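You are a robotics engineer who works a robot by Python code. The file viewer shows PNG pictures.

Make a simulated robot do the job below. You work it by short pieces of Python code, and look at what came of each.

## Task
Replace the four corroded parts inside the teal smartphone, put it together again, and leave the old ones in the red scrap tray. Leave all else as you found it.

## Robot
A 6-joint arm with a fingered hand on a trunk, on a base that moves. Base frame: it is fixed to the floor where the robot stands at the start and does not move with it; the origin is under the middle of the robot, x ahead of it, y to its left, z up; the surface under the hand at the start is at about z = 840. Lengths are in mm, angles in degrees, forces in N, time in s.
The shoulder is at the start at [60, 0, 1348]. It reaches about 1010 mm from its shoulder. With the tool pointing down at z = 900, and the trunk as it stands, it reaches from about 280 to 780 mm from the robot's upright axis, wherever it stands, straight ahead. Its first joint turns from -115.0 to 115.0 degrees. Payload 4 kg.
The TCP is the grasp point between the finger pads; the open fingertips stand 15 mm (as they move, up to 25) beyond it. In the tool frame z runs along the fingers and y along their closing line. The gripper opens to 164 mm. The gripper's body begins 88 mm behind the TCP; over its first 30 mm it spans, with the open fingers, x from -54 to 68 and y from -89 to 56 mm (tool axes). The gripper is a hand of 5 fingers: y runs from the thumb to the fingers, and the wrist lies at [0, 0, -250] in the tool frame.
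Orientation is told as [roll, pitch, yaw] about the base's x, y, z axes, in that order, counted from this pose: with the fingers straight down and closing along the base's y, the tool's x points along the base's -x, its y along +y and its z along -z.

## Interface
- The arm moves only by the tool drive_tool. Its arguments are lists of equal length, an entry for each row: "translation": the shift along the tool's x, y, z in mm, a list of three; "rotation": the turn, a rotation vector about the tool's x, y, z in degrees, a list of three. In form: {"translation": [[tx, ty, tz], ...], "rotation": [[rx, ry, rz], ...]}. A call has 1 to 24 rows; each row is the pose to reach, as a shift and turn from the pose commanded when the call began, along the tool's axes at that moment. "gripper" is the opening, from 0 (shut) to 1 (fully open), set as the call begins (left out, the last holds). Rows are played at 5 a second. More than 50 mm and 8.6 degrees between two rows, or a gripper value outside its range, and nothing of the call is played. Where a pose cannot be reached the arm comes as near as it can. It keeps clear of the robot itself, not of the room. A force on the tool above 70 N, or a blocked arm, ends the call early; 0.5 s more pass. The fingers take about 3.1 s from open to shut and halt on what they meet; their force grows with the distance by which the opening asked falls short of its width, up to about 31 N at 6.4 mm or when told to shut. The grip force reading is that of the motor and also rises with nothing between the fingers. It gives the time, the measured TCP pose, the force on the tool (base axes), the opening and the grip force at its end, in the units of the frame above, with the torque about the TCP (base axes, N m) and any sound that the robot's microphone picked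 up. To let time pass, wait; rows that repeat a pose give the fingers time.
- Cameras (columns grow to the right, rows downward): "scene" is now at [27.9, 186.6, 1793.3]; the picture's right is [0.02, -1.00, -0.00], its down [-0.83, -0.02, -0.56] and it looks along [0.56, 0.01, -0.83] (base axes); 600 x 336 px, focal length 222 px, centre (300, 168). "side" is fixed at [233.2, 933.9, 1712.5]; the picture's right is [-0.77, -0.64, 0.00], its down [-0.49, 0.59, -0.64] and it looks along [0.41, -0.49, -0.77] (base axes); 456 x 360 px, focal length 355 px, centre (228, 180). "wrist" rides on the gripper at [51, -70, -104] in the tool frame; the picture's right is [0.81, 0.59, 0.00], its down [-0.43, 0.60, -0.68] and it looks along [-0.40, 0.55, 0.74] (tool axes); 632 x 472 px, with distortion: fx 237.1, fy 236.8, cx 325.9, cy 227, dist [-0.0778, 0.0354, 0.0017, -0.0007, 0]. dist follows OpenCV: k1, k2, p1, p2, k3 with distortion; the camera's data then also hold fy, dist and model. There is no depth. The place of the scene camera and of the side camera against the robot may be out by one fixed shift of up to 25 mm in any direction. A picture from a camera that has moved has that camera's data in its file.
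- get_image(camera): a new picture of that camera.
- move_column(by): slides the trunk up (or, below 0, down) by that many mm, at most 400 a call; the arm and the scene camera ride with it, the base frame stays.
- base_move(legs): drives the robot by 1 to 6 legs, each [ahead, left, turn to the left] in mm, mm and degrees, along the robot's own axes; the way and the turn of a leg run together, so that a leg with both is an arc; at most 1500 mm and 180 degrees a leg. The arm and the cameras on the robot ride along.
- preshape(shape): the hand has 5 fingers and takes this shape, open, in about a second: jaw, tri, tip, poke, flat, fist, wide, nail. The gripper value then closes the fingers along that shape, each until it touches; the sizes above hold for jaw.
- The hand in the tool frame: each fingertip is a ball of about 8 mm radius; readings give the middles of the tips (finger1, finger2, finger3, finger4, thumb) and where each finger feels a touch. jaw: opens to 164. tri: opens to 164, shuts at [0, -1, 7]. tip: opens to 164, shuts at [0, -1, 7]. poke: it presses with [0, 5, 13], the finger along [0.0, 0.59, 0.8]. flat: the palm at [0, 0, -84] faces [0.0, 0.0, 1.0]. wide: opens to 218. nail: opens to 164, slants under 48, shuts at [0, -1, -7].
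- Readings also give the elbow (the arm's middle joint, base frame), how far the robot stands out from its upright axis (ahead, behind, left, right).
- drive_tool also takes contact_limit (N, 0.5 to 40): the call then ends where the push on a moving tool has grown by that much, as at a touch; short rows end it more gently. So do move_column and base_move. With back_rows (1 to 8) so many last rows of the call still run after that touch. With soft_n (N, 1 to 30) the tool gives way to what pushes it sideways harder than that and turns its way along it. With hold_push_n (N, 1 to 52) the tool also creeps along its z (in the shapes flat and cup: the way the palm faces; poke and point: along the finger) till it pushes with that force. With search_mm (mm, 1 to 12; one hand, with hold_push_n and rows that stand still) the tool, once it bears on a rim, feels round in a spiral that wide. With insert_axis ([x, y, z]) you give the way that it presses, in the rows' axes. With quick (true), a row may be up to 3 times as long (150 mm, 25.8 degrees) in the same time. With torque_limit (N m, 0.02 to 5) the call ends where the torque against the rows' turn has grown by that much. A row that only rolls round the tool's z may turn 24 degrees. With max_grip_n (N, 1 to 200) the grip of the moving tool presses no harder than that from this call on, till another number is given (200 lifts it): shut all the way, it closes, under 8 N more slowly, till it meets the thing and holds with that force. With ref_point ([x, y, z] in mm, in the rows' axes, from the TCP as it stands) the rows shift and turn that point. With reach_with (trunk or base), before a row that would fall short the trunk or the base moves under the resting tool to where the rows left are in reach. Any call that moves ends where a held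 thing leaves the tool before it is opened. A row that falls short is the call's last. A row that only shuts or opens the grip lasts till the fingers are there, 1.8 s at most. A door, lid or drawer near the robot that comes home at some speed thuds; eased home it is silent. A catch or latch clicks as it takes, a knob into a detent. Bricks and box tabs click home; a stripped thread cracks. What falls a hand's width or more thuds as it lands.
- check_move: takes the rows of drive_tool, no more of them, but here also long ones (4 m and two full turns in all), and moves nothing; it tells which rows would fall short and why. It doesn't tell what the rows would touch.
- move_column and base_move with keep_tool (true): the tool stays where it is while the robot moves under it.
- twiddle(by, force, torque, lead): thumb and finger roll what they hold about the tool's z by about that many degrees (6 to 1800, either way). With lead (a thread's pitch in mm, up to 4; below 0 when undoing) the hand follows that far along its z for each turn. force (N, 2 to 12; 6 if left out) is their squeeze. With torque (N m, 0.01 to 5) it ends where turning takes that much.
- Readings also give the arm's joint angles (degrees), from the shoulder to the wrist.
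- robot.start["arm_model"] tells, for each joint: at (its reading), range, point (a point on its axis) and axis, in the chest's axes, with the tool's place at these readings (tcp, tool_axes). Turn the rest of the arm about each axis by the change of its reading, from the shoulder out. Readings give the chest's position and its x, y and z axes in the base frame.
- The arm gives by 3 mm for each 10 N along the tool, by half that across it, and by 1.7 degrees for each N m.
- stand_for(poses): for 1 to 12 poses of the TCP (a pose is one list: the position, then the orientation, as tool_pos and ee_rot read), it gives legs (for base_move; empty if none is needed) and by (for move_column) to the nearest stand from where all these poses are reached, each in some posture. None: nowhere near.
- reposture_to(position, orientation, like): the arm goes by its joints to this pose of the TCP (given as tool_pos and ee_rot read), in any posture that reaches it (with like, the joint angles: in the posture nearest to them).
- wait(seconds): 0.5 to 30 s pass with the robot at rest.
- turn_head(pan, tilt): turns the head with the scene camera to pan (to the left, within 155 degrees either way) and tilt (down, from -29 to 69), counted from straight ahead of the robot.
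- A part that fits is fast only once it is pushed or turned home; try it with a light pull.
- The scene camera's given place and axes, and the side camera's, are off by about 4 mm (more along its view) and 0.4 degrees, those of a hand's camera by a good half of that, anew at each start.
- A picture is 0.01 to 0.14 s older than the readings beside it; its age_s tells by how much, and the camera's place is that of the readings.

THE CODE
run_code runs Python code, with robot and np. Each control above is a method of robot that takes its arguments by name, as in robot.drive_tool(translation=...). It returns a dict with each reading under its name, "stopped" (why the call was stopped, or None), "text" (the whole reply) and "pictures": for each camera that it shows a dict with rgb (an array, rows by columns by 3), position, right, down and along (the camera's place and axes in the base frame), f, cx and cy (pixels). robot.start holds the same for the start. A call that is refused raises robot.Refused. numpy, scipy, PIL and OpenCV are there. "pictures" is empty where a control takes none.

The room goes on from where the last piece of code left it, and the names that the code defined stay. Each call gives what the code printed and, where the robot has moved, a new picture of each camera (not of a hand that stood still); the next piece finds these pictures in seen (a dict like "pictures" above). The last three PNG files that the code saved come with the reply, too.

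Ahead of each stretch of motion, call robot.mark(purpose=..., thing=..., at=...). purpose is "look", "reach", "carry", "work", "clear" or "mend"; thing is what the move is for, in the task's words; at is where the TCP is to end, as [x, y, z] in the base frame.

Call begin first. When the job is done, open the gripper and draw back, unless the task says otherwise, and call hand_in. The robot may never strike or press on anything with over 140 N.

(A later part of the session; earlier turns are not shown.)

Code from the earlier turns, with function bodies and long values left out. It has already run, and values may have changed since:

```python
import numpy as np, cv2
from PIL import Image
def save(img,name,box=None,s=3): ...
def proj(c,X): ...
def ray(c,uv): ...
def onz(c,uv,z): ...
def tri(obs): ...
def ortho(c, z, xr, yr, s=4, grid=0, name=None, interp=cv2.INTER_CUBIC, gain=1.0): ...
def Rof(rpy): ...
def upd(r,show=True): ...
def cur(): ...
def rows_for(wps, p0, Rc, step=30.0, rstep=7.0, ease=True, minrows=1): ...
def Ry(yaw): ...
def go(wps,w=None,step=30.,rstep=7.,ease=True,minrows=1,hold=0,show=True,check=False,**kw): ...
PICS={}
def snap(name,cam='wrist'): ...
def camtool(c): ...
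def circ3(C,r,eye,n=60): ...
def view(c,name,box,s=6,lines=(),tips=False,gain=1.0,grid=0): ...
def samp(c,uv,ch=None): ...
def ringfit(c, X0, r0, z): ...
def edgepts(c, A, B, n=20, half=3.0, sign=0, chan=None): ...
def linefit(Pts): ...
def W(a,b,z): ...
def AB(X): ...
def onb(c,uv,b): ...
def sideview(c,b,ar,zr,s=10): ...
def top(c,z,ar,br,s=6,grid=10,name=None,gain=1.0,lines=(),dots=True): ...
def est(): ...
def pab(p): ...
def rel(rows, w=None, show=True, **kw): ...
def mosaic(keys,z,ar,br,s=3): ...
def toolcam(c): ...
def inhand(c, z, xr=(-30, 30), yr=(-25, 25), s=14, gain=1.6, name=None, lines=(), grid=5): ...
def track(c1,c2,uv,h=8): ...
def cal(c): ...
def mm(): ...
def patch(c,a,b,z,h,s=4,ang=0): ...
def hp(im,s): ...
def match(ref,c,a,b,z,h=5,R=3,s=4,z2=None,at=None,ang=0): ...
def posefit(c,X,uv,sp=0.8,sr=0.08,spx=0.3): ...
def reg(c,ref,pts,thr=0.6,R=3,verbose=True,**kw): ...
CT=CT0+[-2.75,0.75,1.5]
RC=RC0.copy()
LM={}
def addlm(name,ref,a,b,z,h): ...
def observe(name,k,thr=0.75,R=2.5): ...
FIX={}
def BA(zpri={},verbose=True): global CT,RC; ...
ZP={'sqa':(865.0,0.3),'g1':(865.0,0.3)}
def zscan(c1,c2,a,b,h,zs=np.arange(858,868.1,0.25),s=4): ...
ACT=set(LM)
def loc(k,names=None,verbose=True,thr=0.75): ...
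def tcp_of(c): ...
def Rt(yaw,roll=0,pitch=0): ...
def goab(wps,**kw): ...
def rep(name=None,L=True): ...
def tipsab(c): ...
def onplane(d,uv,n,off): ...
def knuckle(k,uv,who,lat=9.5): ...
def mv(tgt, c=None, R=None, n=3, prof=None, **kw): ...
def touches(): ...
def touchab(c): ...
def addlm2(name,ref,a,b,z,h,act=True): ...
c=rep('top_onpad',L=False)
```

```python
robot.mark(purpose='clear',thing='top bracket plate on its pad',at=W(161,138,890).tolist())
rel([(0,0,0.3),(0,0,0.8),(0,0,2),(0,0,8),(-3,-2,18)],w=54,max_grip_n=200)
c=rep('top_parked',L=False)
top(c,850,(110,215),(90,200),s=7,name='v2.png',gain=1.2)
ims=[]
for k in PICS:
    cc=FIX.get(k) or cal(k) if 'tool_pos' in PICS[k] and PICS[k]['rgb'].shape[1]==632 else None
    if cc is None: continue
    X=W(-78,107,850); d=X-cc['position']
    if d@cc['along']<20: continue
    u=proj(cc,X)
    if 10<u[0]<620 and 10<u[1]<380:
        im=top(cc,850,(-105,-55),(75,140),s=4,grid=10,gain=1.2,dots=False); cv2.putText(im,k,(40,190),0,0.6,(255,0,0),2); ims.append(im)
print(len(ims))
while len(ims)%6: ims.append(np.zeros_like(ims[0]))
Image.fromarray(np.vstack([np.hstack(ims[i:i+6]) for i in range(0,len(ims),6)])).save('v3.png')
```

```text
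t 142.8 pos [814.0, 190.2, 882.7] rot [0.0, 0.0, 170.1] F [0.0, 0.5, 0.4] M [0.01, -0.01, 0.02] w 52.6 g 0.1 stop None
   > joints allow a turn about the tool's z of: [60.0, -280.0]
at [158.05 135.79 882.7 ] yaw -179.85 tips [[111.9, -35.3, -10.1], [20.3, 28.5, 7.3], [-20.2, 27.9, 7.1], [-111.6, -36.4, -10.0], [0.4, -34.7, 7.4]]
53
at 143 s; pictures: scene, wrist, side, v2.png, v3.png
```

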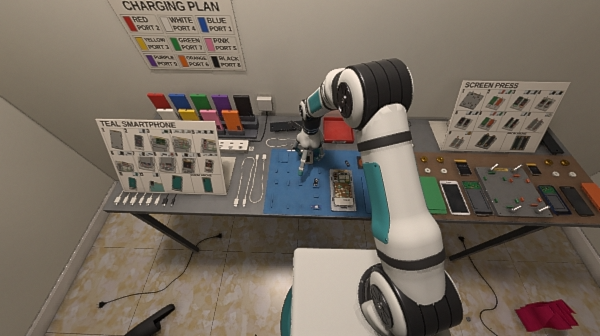

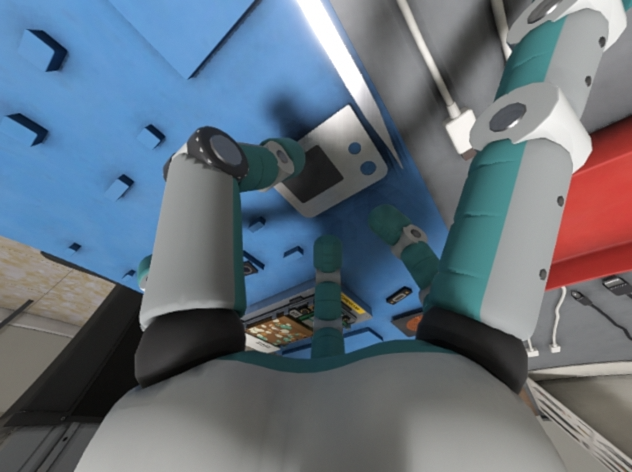

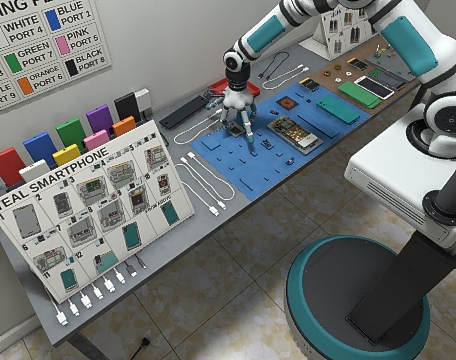

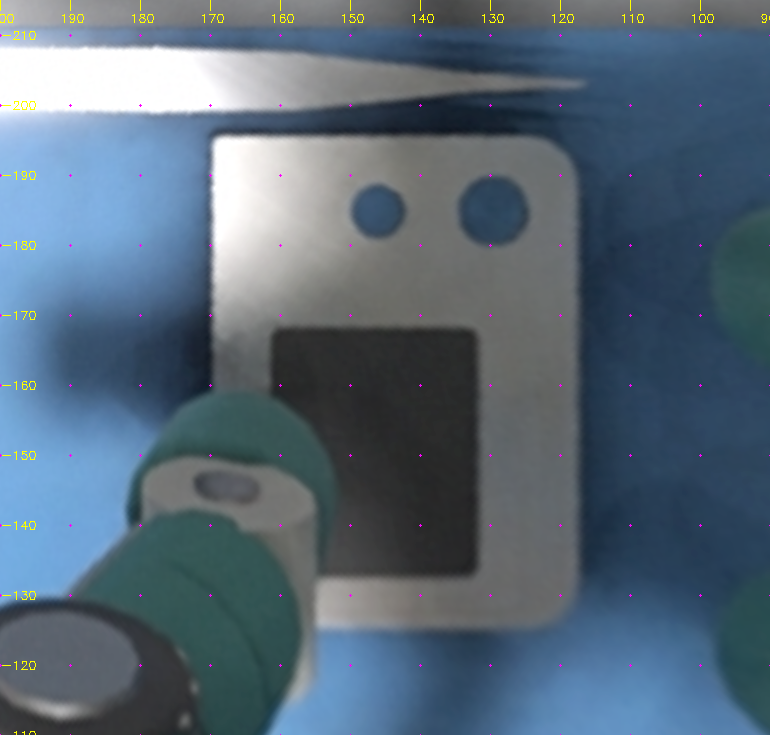

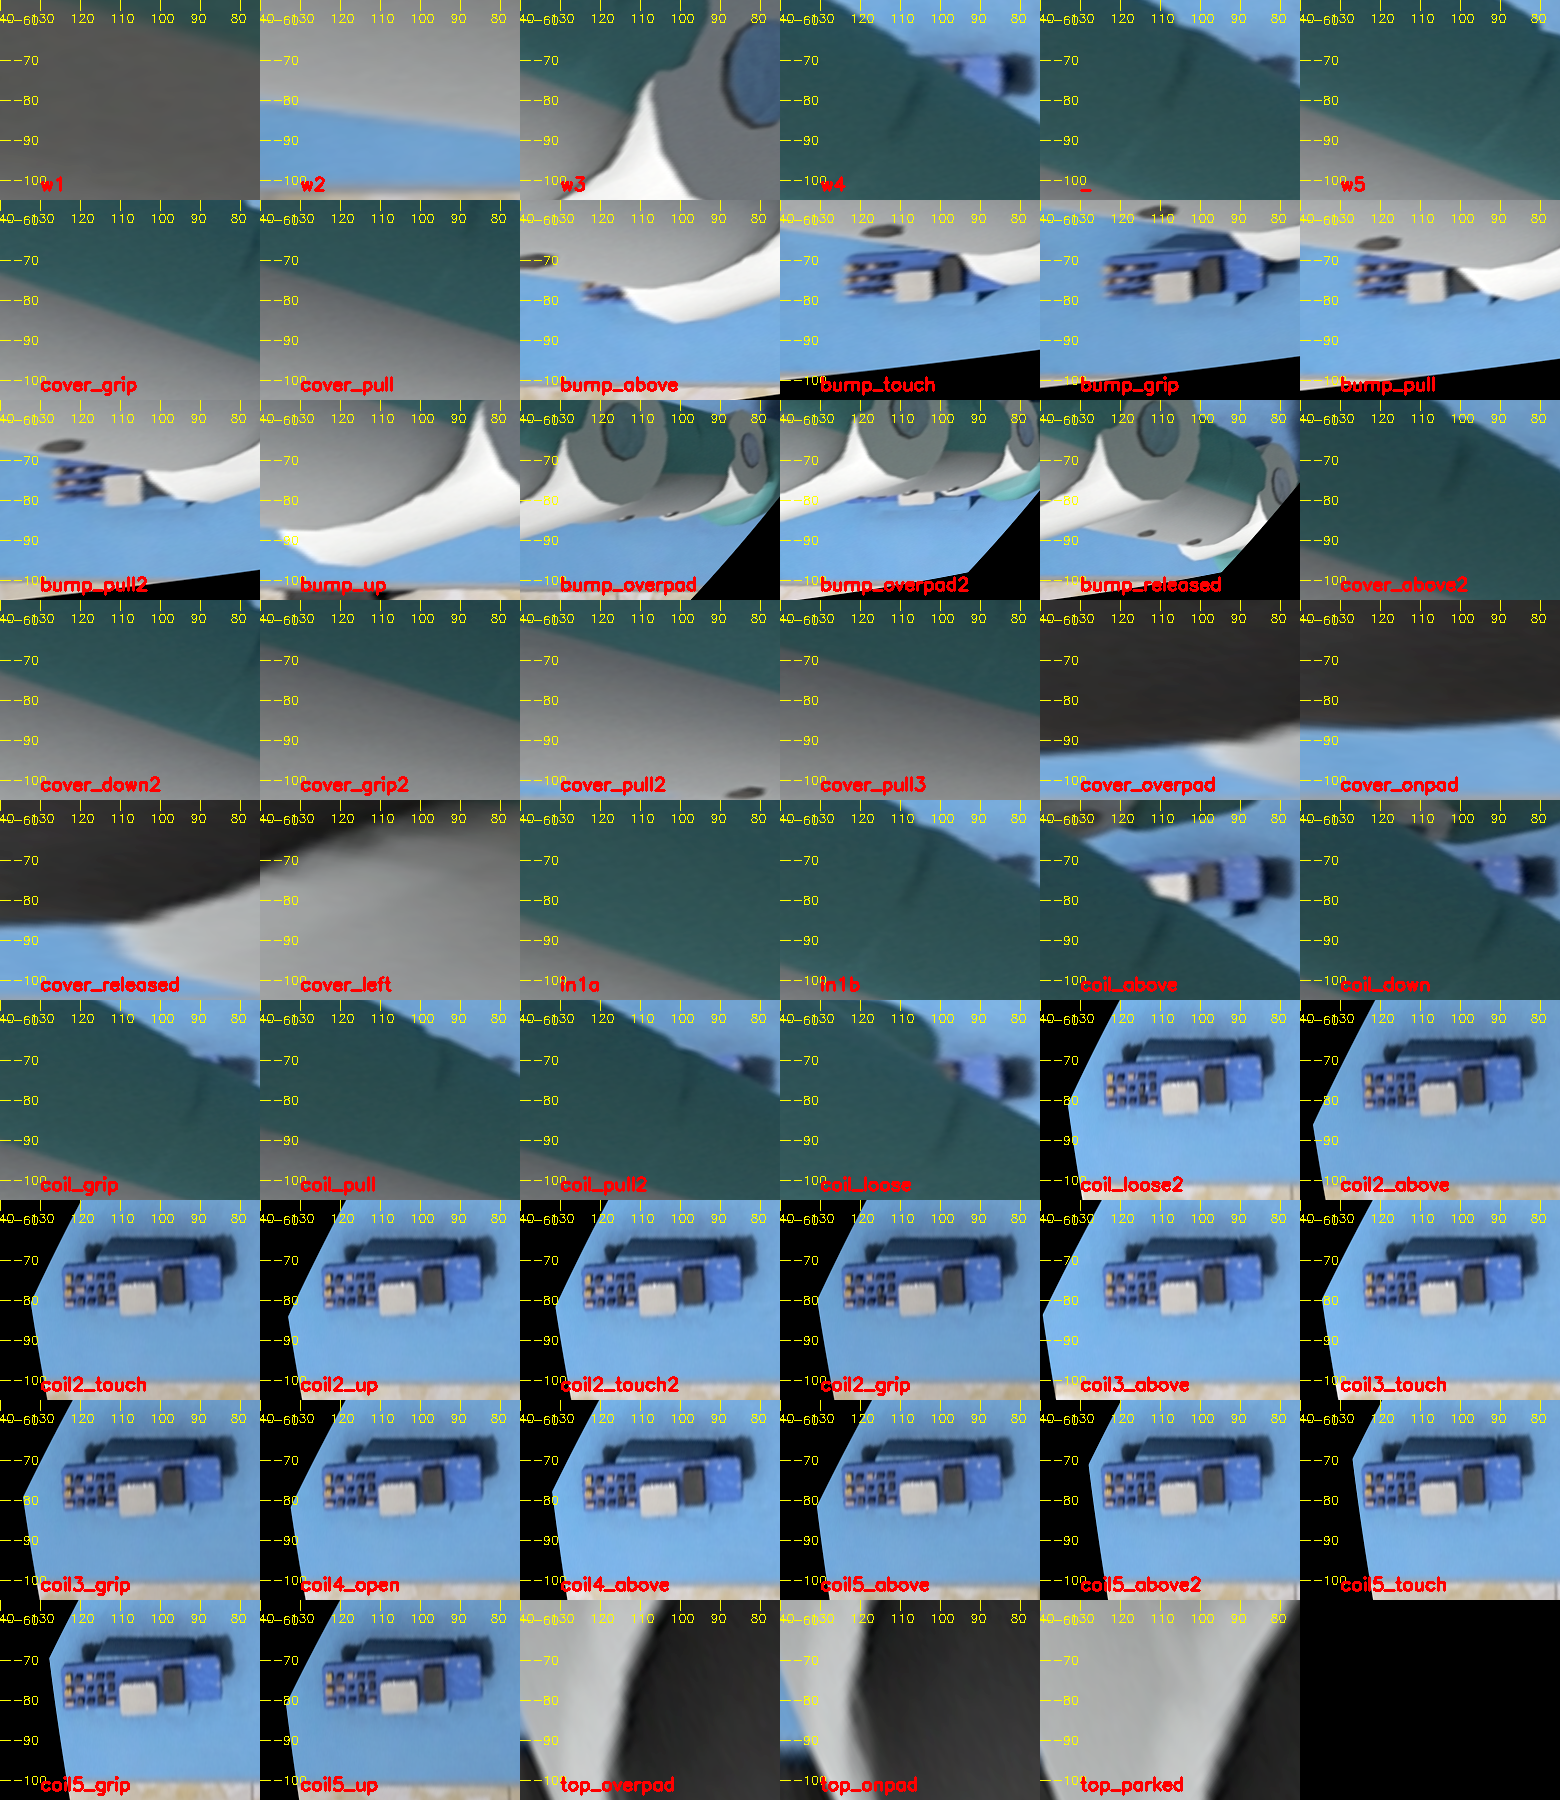

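```python
robot.mark(purpose='reach',thing='white bottom plate in the phone',at=W(-54.5,-1,863).tolist())
upd(robot.preshape(shape='nail'))
goab([(45,62,902,-132),(-45,3,888,-92),(-54.5,-1,876,-90)],w=38,step=22,rstep=8)
c=rep('bot_above'); print(tipsab(c))
view(c,'v1.png',(0,0,632,472),s=2,gain=1.2)
top(c,865,(-100,0),(-50,50),s=9,name='v2.png',gain=1.0)
top(c,862,(0,100),(-50,50),s=9,name='v3.png',gain=1.3);
```

```text
t 143.7 pos [814.2, 190.2, 882.4] rot [0.0, -0.1, 170.1] F [-0.5, -0.7, 0.3] M [-0.02, 0.0, 0.01] w 156.4 g 0.1 stop None
t 147.3 pos [581.2, 94.6, 874.4] rot [0.2, -0.1, -100.2] F [0.0, 0.3, 0.5] M [-0.02, 0.01, -0.01] w 38.4 g 0.0 stop None
   > joints allow a turn about the tool's z of: [160.0, -180.0]
at [-54.5    1.03 874.4 ] yaw -90.15 tips [[111.5, -35.9, -9.1], [16.0, 22.1, -6.7], [-15.2, 22.0, -6.6], [-112.9, -35.8, -10.1], [0.1, -27.1, -6.9]]
loc bot_above 6 tcp [-54.66   1.18 876.21] [  0.19  -0.1  -90.15] res {'bt2': 0.1, 'bt4': 0.3, 'g1': 0.4, 'g8': 0.3, 'jigNL': 1.9, 'stopN': 3.6}
[[ -90.29  112.79  884.99]
 [ -32.54   17.13  882.95]
 [ -32.73  -14.07  882.91]
 [ -90.8  -111.61  886.38]
 [ -81.79    1.36  883.01]]
at 147 s; pictures: scene, wrist, side, v1.png, v2.png, v3.png
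```

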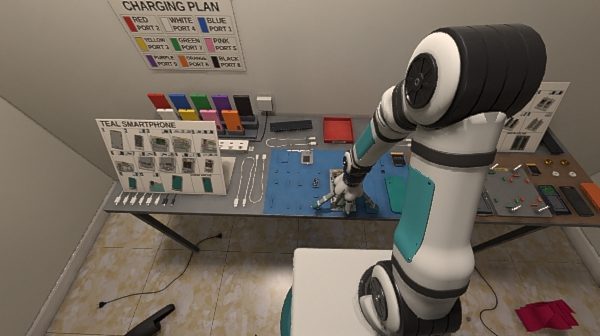

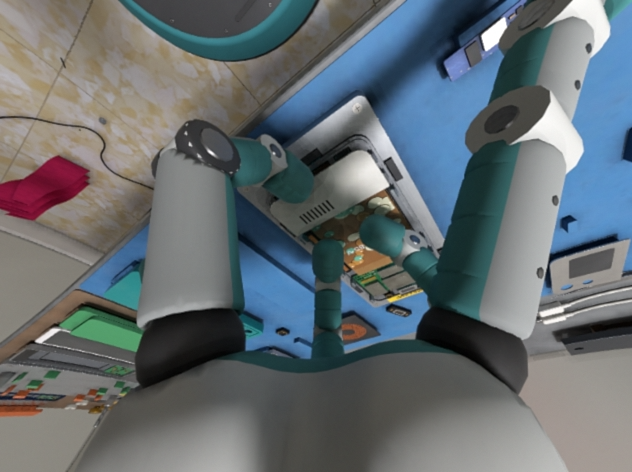

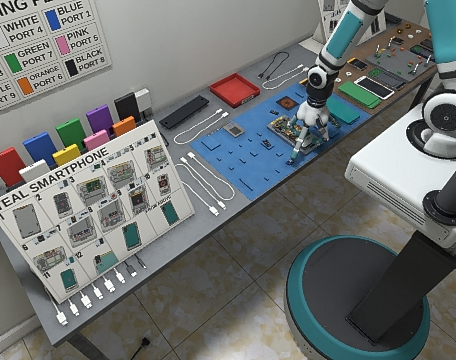

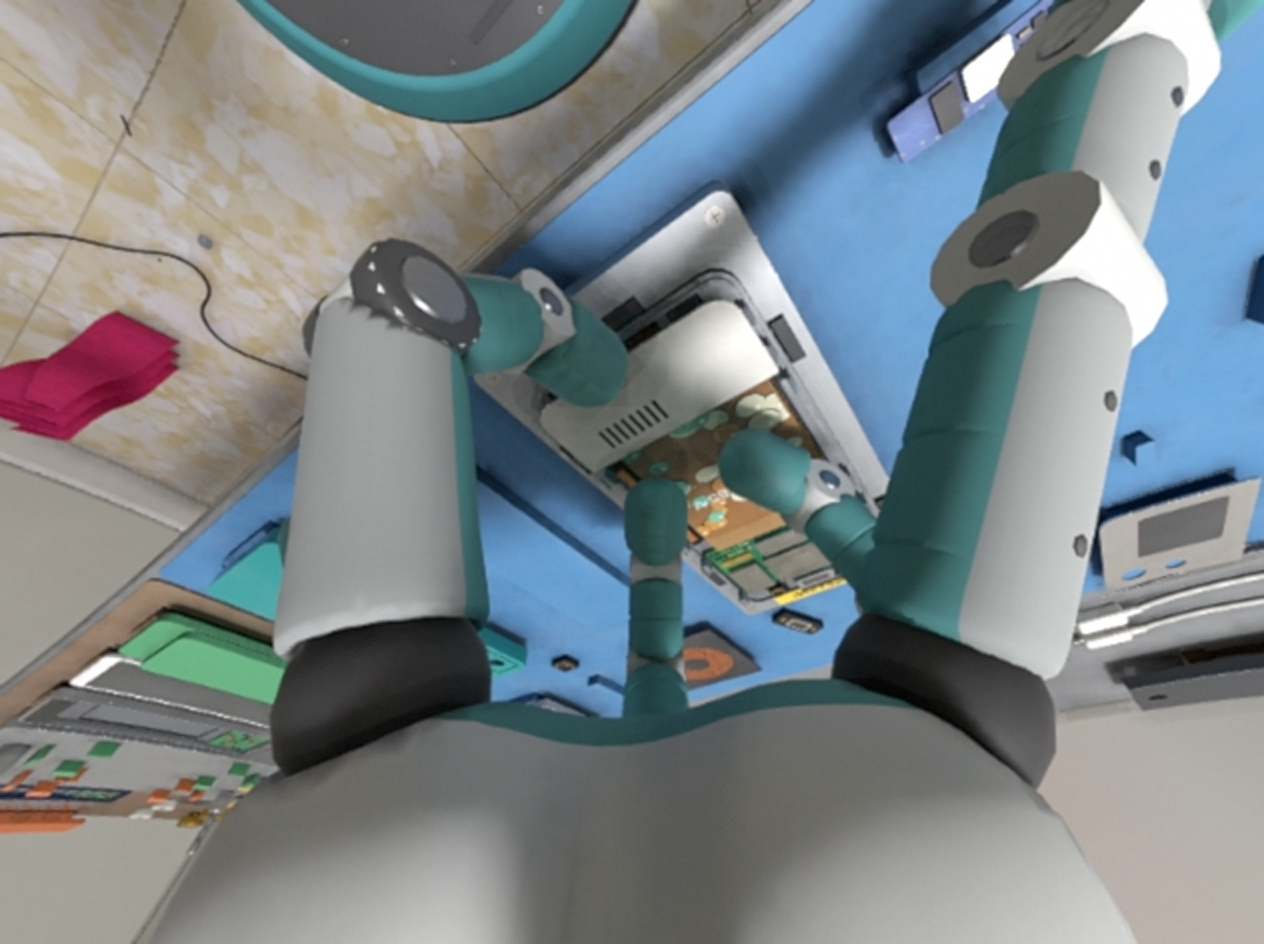

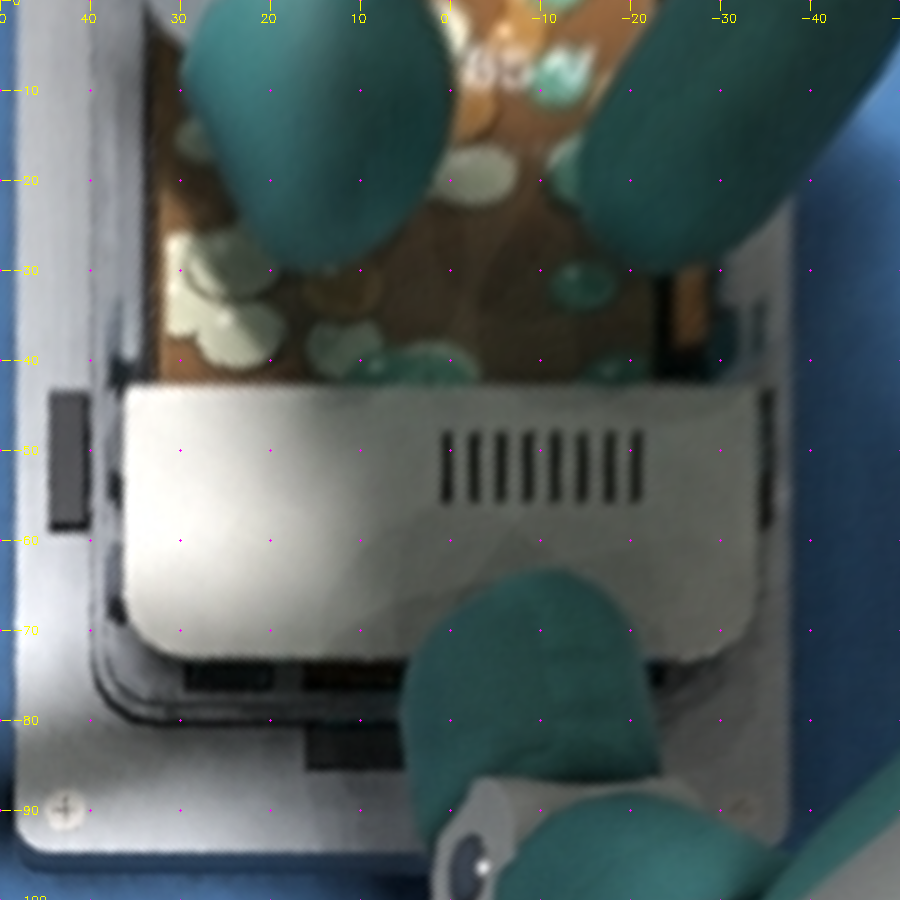

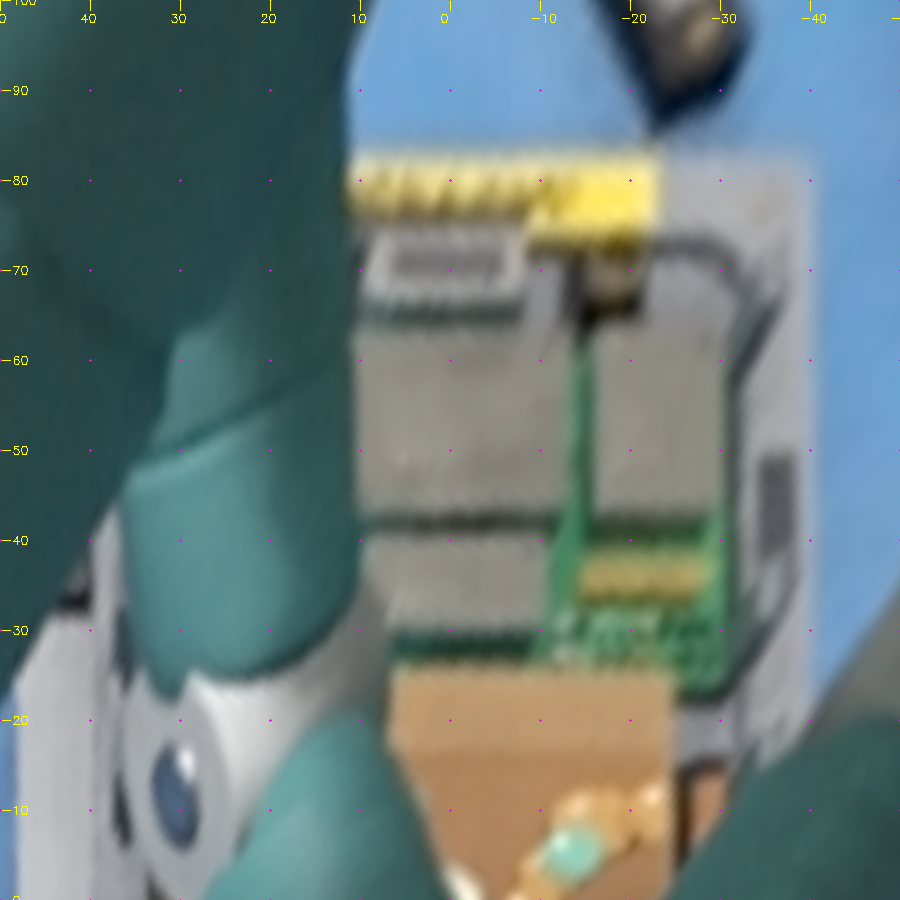

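```python
rel([(-0.1,-0.3,-4),(-0.2,-0.6,-8),(-0.2,-0.8,-10.5),(-0.2,-0.8,-11.5),(-0.2,-0.8,-12.2),(-0.2,-0.8,-12.9),(-0.2,-0.8,-13.6),(-0.2,-0.8,-14.3),(-0.2,-0.8,-15)],contact_limit=2.0)
c=rep('bot_touch'); touchab(c); print(tipsab(c))
view(c,'v1.png',(200,60,460,280),s=5,gain=1.3)
```

```text
t 149.6 pos [581.1, 92.4, 863.3] rot [0.2, -0.1, -100.3] F [0.3, 0.1, 0.4] M [-0.03, 0.03, 0.03] w 38.4 g 0.1 stop stopped in row 9: the force on the tool changed by as much as was asked; the commanded pose now lies on the row's line, as far along as the tool got
   > touch: [-, [16.2, 20.4, 1.1], [-14.6, 21.8, 1.5], -, -]
   > joints allow a turn about the tool's z of: [160.0, -180.0]
   > stopped in row 9: the force on the tool changed by as much as was asked; the commanded pose now lies on the row's line, as far along as the tool got
at [-54.21  -1.15 863.3 ] yaw -90.25 tips [[112.5, -35.6, -10.6], [16.0, 22.1, -6.7], [-15.2, 22.0, -6.6], [-112.1, -37.1, -10.8], [0.1, -27.1, -6.9]]
loc bot_touch 5 tcp [-53.59  -1.29 863.15] [  0.2   -0.09 -90.25] res {'bt4': 0.2, 'g1': 0.1, 'g8': 0.2, 'scrNR': 1.2, 'stopN': 2.7}
  touch f2 [-33.12  14.82 862.1 ] off [ 0.2 -1.7  7.8]
  touch f3 [-31.85 -15.99 861.75] off [ 0.6 -0.2  8.1]
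[[ -88.74  111.38  873.44]
 [ -31.44   14.63  869.9 ]
 [ -31.68  -16.57  869.85]
 [ -91.21 -113.21  874.  ]
 [ -80.71   -1.06  869.95]]
at 150 s; pictures: scene, wrist, side, v1.png
```

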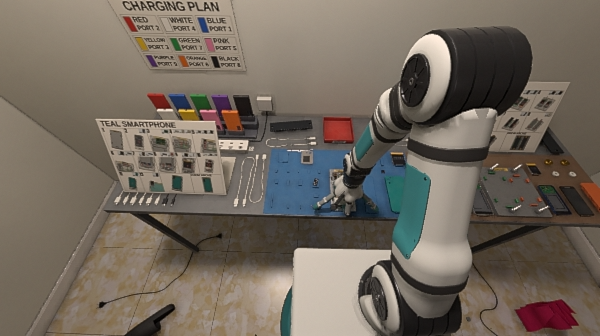

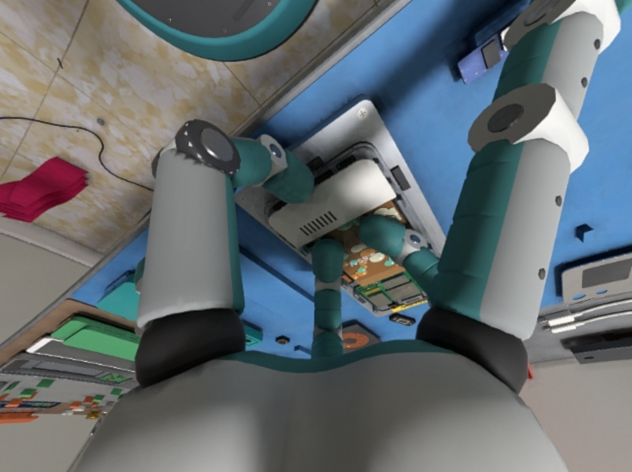

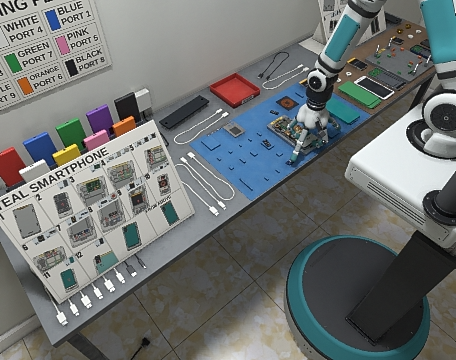

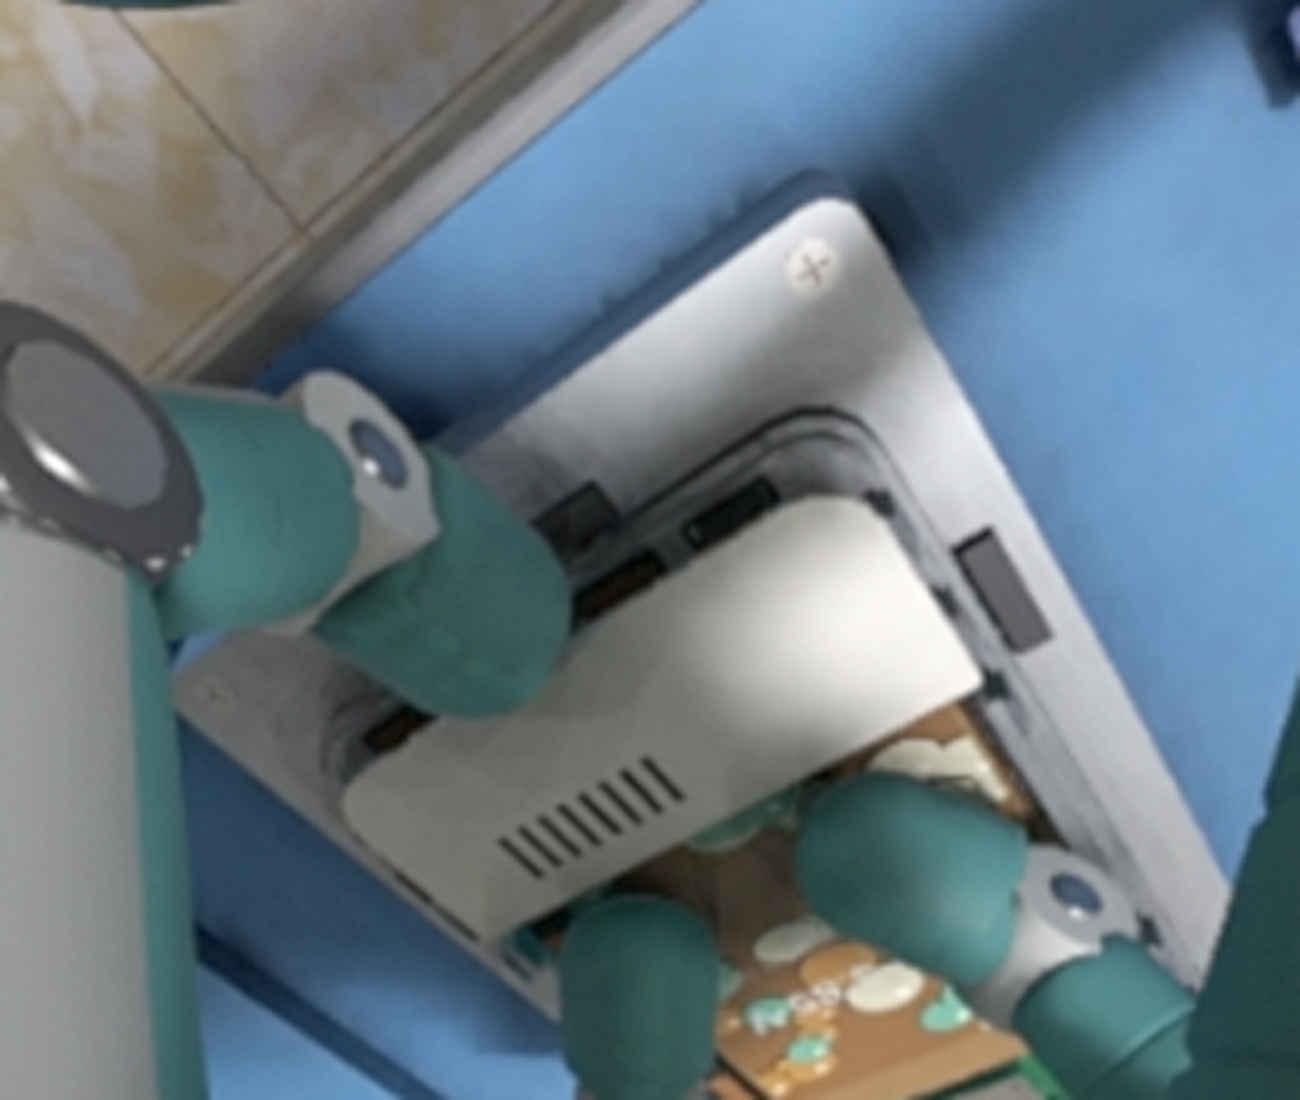

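```python
rel([(0,0,0)]*6,w=20,max_grip_n=9)
c=rep('bot_grip'); touchab(c); print(tipsab(c))
view(c,'v1.png',(200,0,632,300),s=3,gain=1.3)
```

```text
t 151.6 pos [579.6, 92.1, 862.8] rot [0.1, -0.1, -100.3] F [-0.2, 0.9, 1.2] M [-0.01, 0.06, -0.01] w 27.6 g 4.9 stop None
   > mean force: [-0.85, 0.4, 1.04]
   > touch: [-, [12.9, 11.0, -1.1], [-12.9, 12.0, -0.8], -, [-0.1, -17.8, -1.0]]
   > joints allow a turn about the tool's z of: [160.0, -180.0]
at [-55.64  -1.71 862.8 ] yaw -90.25 tips [[100.5, -33.3, -1.9], [11.2, 16.8, -8.4], [-12.1, 17.2, -7.9], [-102.1, -33.0, -1.8], [0.4, -22.5, -8.2]]
loc bot_grip 4 tcp [-54.44  -1.43 863.02] [  0.1   -0.1  -90.24] res {'bt4': 0.5, 'g1': 0.0, 'g8': 0.2, 'stopN': 2.6}
  touch f2 [-43.39  11.43 864.11] off [ 1.7 -5.8  7.3]
  touch f3 [-42.5  -14.38 863.86] off [-0.8 -5.2  7.1]
  touch th [-72.24  -1.45 863.99] off [-0.5  4.7  7.2]
[[ -87.32   99.22  864.69]
 [ -37.61    9.72  871.43]
 [ -37.31  -13.58  870.97]
 [ -87.88 -103.38  864.94]
 [ -76.95   -0.92  871.18]]
at 152 s; pictures: scene, wrist, side, v1.png
```

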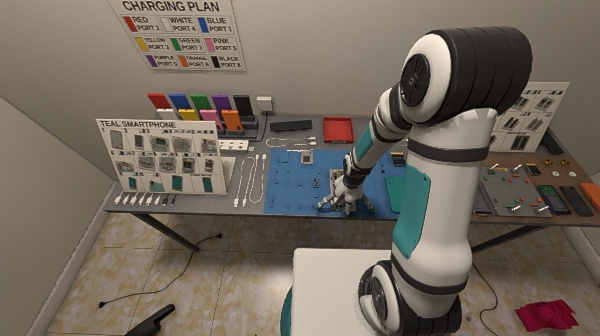

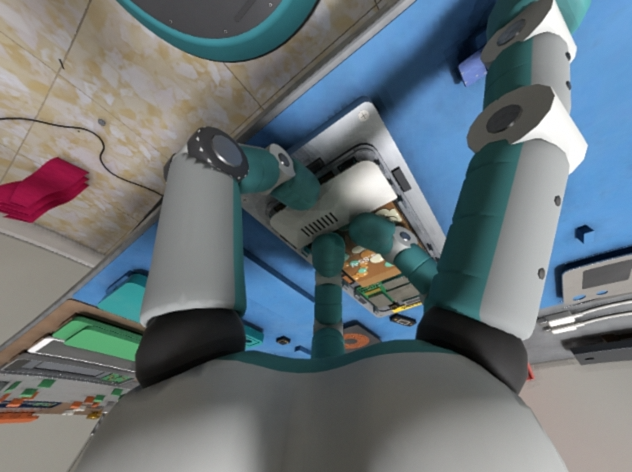

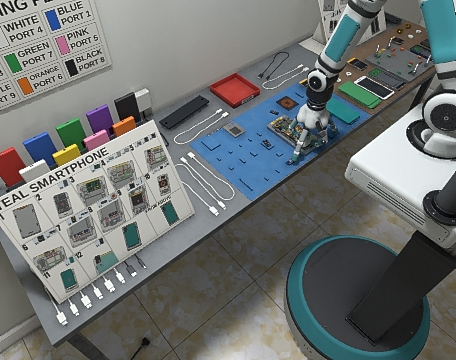

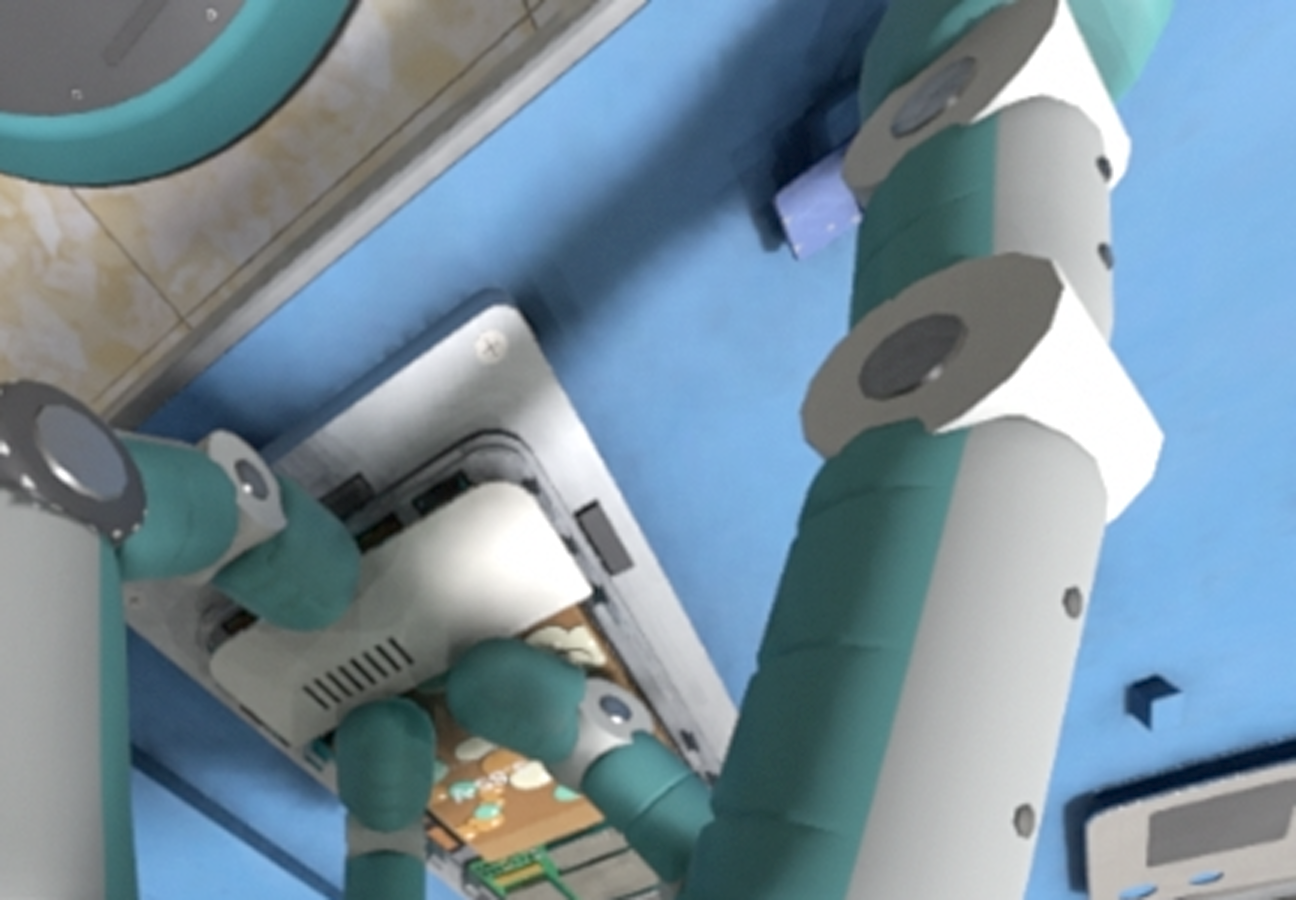

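```python
robot.mark(purpose='work',thing='pull the bottom plate off its clips',at=W(-54.5,-1.4,869).tolist())
rel([(0,0,0.6*i) for i in range(1,12)],contact_limit=15)
c=rep('bot_pull'); touchab(c); print(tipsab(c))
view(c,'v1.png',(200,60,460,280),s=5,gain=1.3)
```

```text
t 153.8 pos [581.1, 93.0, 868.1] rot [0.2, -0.1, -100.3] F [-0.4, 0.9, 0.3] M [0.01, -0.04, -0.04] w 20.8 g 8.7 stop stopped in row 9: the held thing left the tool; the commanded pose is now the measured one
   > joints allow a turn about the tool's z of: [160.0, -180.0]
   > heard: pop
   > stopped in row 9: the held thing left the tool; the commanded pose is now the measured one
at [-54.32  -0.56 868.1 ] yaw -90.25 tips [[109.7, -35.2, -7.3], [9.5, 13.1, -9.0], [-10.3, 14.3, -9.6], [-108.6, -35.6, -7.6], [0.4, -18.1, -8.8]]
loc bot_pull 2 tcp [-54.55  -0.54 868.5 ] [  0.2   -0.1  -90.25] res {'jigNL': 1.4, 'stopN': 4.2}
[[ -89.29  109.33  875.49]
 [ -41.44    8.92  877.53]
 [ -40.33  -10.88  878.17]
 [ -90.65 -108.97  876.16]
 [ -72.68   -0.04  877.24]]
at 154 s; pictures: scene, wrist, side, v1.png
```

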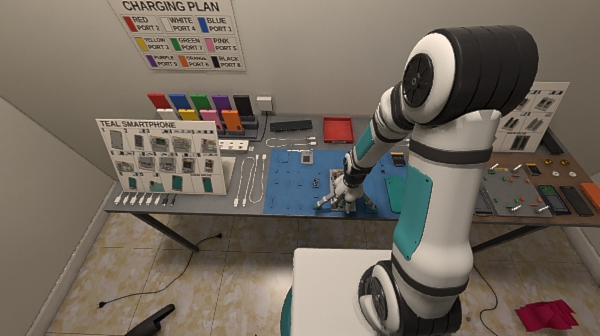

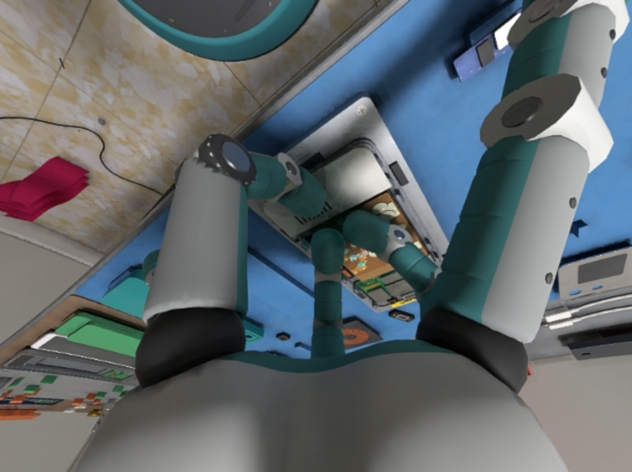

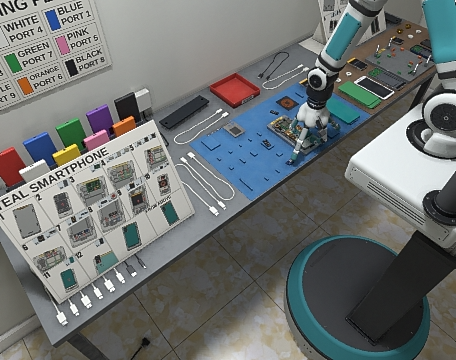

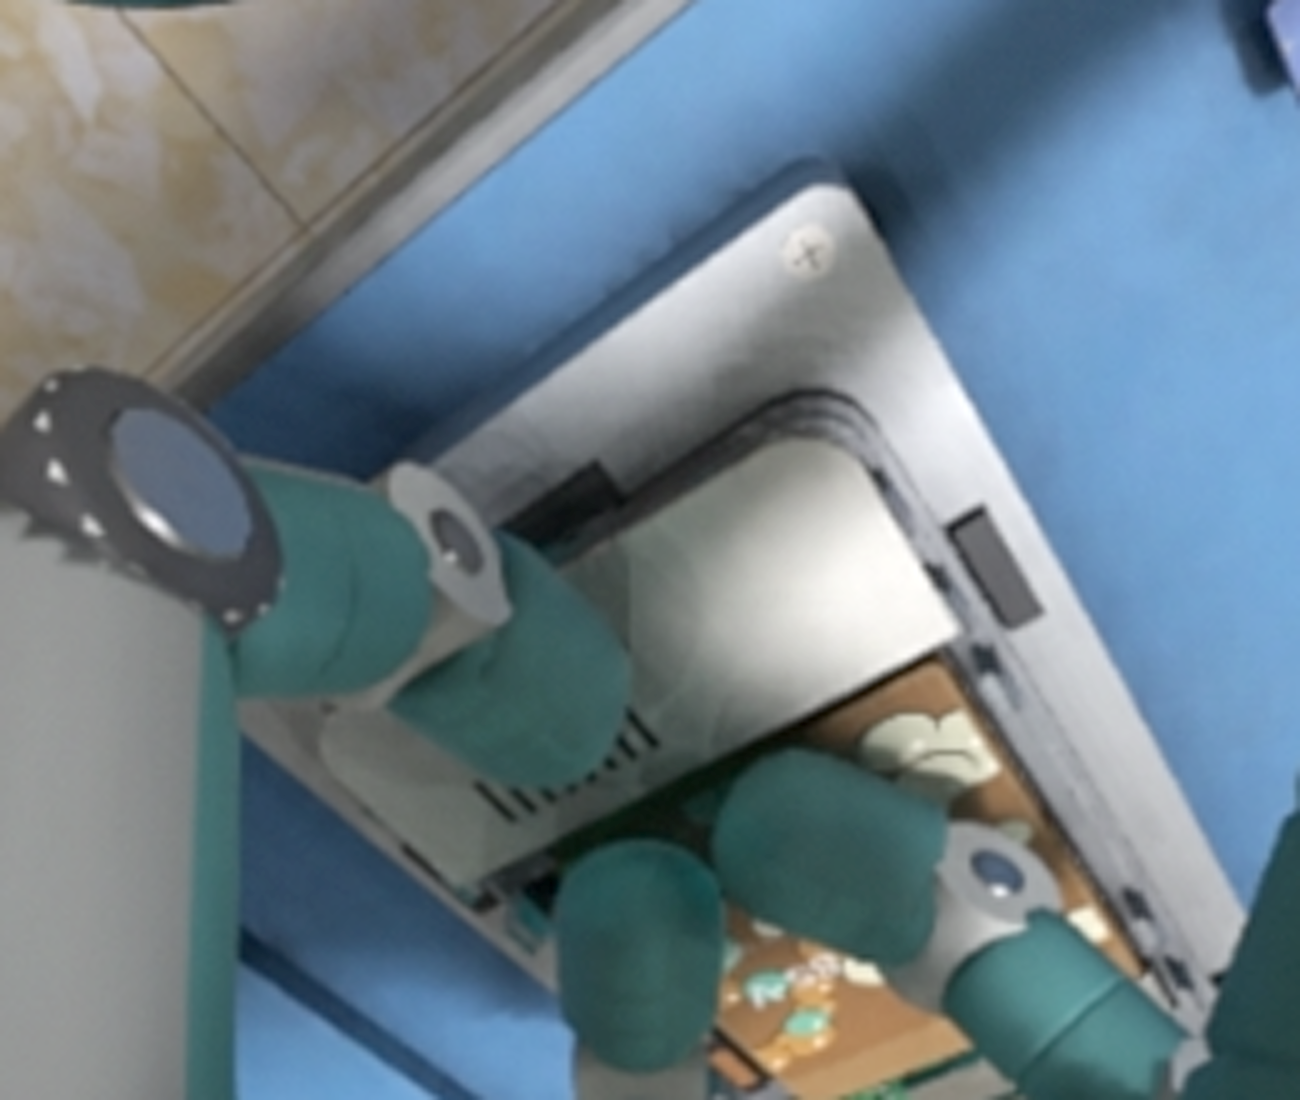

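```python
for n in ['g1','g8','stopN']: ACT.discard(n)
a=top(FIX['bot_above'],854,(-100,0),(-55,55),s=7,gain=1.2)
b=top(FIX['bot_touch'],854,(-100,0),(-55,55),s=7,gain=1.2)
Image.fromarray(np.hstack([a,b])).save('v1.png')
top(FIX['bot_pull'],864.5,(-100,0),(-50,50),s=9,name='v2.png',gain=1.2);
```

```text
at 154 s; pictures: v1.png, v2.png
```

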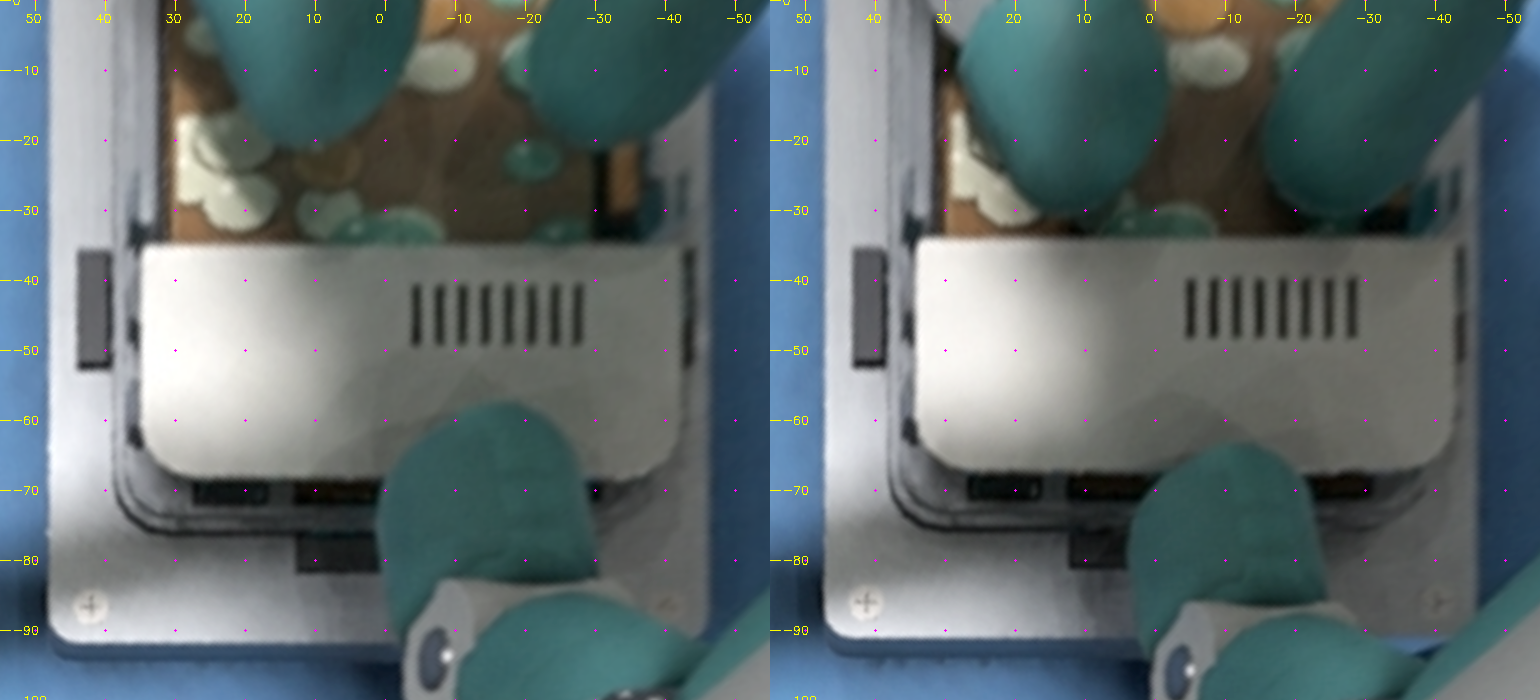

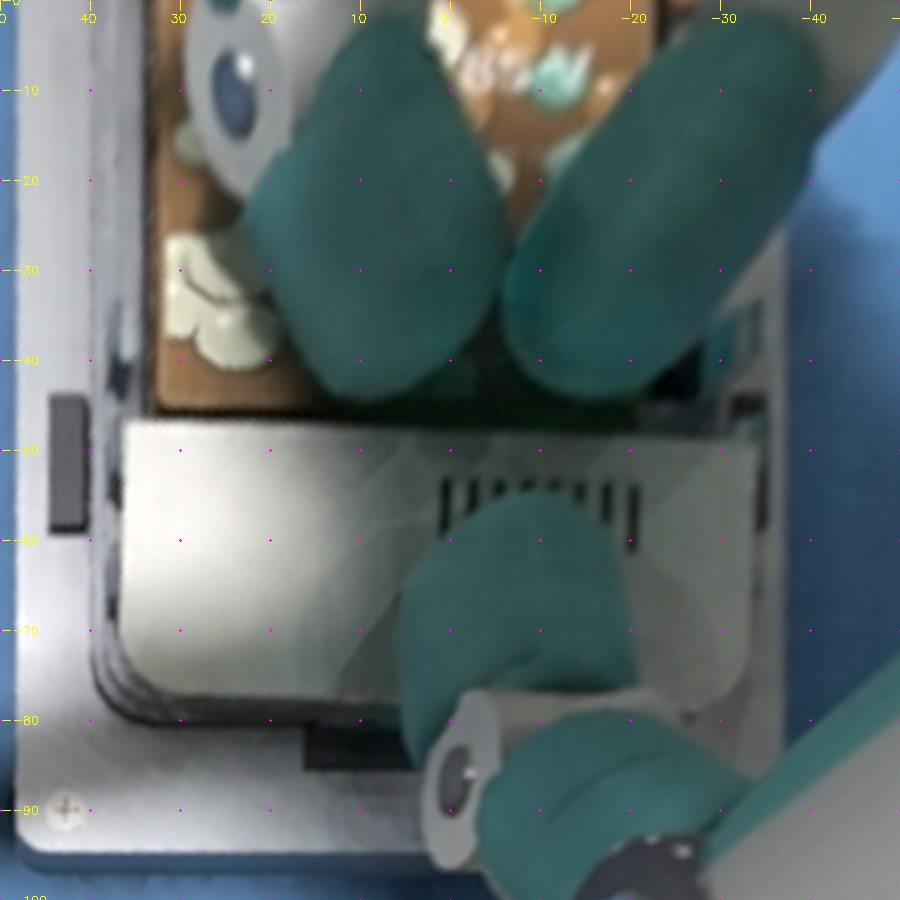

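```python
def addlm3(name,ref,a,b,zv,z,h):
    # point seen at (a,b) in a top view at height zv; true height about z
    c=FIX[ref]; uv=proj(c,W(a,b,zv)); X=pab(onz(c,uv,z)[0])
    LM[name]=dict(ref=ref,X=X,h=h,obs={ref:uv}); ACT.add(name)
addlm3('scrNL2','bot_touch',-86,41.3,854,853.8,3.5)
addlm3('scrNR2','bot_touch',-86,-40.2,854,853.8,3.5)
addlm3('stopLa','bot_touch',-51.5,41,854,856.5,3.5)
addlm3('stopLb','bot_touch',-36,41.5,854,857,3.5)
addlm3('frNL','bot_touch',-72.5,34.5,854,856,4)
addlm3('stopNL','bot_touch',-80.5,11.5,854,856,3)
addlm3('jigNL2','bot_touch',-89.5,45.5,854,853.8,4)
ACT.discard('jigNL'); 
for k in ['bot_above','bot_touch','bot_grip','bot_pull']:
    for n in ['stopN','jigNL']: LM[n]['obs'].pop(k,None)
    for n in ['scrNL2','scrNR2','stopLa','stopLb','frNL','stopNL','jigNL2']:
        if k!='bot_touch': observe(n,k)
for n in ['g1','g8']: LM[n]['obs'].pop('bot_pull',None)
print({n:len(LM[n]['obs']) for n in LM})
CTs,RCs=CT.copy(),RC.copy(); import copy; LMs=copy.deepcopy(LM); FIXs=dict(FIX)
import time; t0=time.time()
ZP.update(scrNL2=(853.8,0.5),scrNR2=(853.8,0.5),jigNL2=(853.8,0.5))
BA(ZP); print(time.time()-t0, CT-CTs)
for k in ['top_touch','bot_above','bot_touch','bot_grip','bot_pull']: print(k,*tcp_of(FIX[k]))
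```

```text
{'sqa': 25, 'sqb': 22, 'sqc': 28, 'sqd': 23, 'g1': 33, 'g8': 36, 'h2': 27, 'h1': 26, 'lab1': 12, 'lab2': 13, 'scrNL': 6, 'scrNR': 2, 'labL': 7, 'stopN': 8, 'stopN2': 8, 'stopR': 3, 'jigNL': 2, 'bt1': 8, 'bt2': 9, 'bt3': 8, 'bt4': 11, 'bt5': 8, 'scrNL2': 4, 'scrNR2': 1, 'stopLa': 4, 'stopLb': 4, 'frNL': 3, 'stopNL': 4, 'jigNL2': 4}
hand-eye [-1.192  0.637 -0.926  0.276 -0.153  0.109] +- [0.247 0.279 0.39  0.082 0.067 0.129]
sqa [ 62.21   8.51 864.93] 0.23 25
sqb [ 62.04 -26.78 865.06] 0.26 22
sqc [ 32.84   8.54 865.09] 0.24 28
sqd [ 32.81 -26.76 865.27] 0.25 23
g1 [-52.57  -0.93 865.09] 0.23 33
g8 [-52.61 -19.09 865.13] 0.23 36
h2 [ 48.15  25.33 865.08] 0.25 27
h1 [ 64.33  25.2  865.16] 0.26 26
lab1 [ 87.36  18.22 854.57] 0.86 12
lab2 [ 87.23   0.28 854.85] 0.96 13
scrNL [-87.3   42.47 853.  ] 1.99 6
scrNR [-87.06 -39.6  854.84] 0.36 2
labL [ 92.59  28.68 854.07] 0.37 7
stopN [-80.87  13.24 856.83] 0.83 8
stopN2 [-81.19  -9.39 855.55] 0.71 8
stopR [-51.78 -40.91 855.54] 0.9 3
jigNL [-90.98  46.58 853.62] 4.63 2
bt1 [ -6.24  21.32 863.35] 2.03 8
bt2 [-30.45 -15.08 862.94] 0.4 9
bt3 [-28.39  14.29 863.39] 1.56 8
bt4 [-17.34  -3.98 862.9 ] 0.32 11
bt5 [  5.97  17.05 862.42] 2.27 8
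scrNL2 [-86.93  42.03 853.81] 0.5 4
stopLa [-51.72  41.65 853.38] 4.25 4
stopLb [-37.08  42.25 854.72] 3.98 4
frNL [-74.34  35.46 856.29] 4.94 3
stopNL [-80.57  11.12 851.63] 5.51 4
jigNL2 [-90.42  46.31 853.78] 0.5 4
median px 0.09 bad []
pose corr std [0.513 0.475 0.433 0.027 0.031 0.04 ]
26.90920400619507 [ 0.686 -0.331 -1.552]
top_touch [ 55.4   -0.28 878.21] [ -0.21   0.43 -90.05]
bot_above [-54.4    0.34 874.81] [  0.21  -0.04 -90.17]
bot_touch [-54.42  -1.27 863.03] [  0.24  -0.12 -90.25]
bot_grip [-55.46  -1.26 863.09] [  0.07  -0.07 -90.22]
bot_pull [-54.49  -1.44 867.83] [  0.17  -0.07 -90.22]
at 154 s; pictures: none, as the robot has not moved
```

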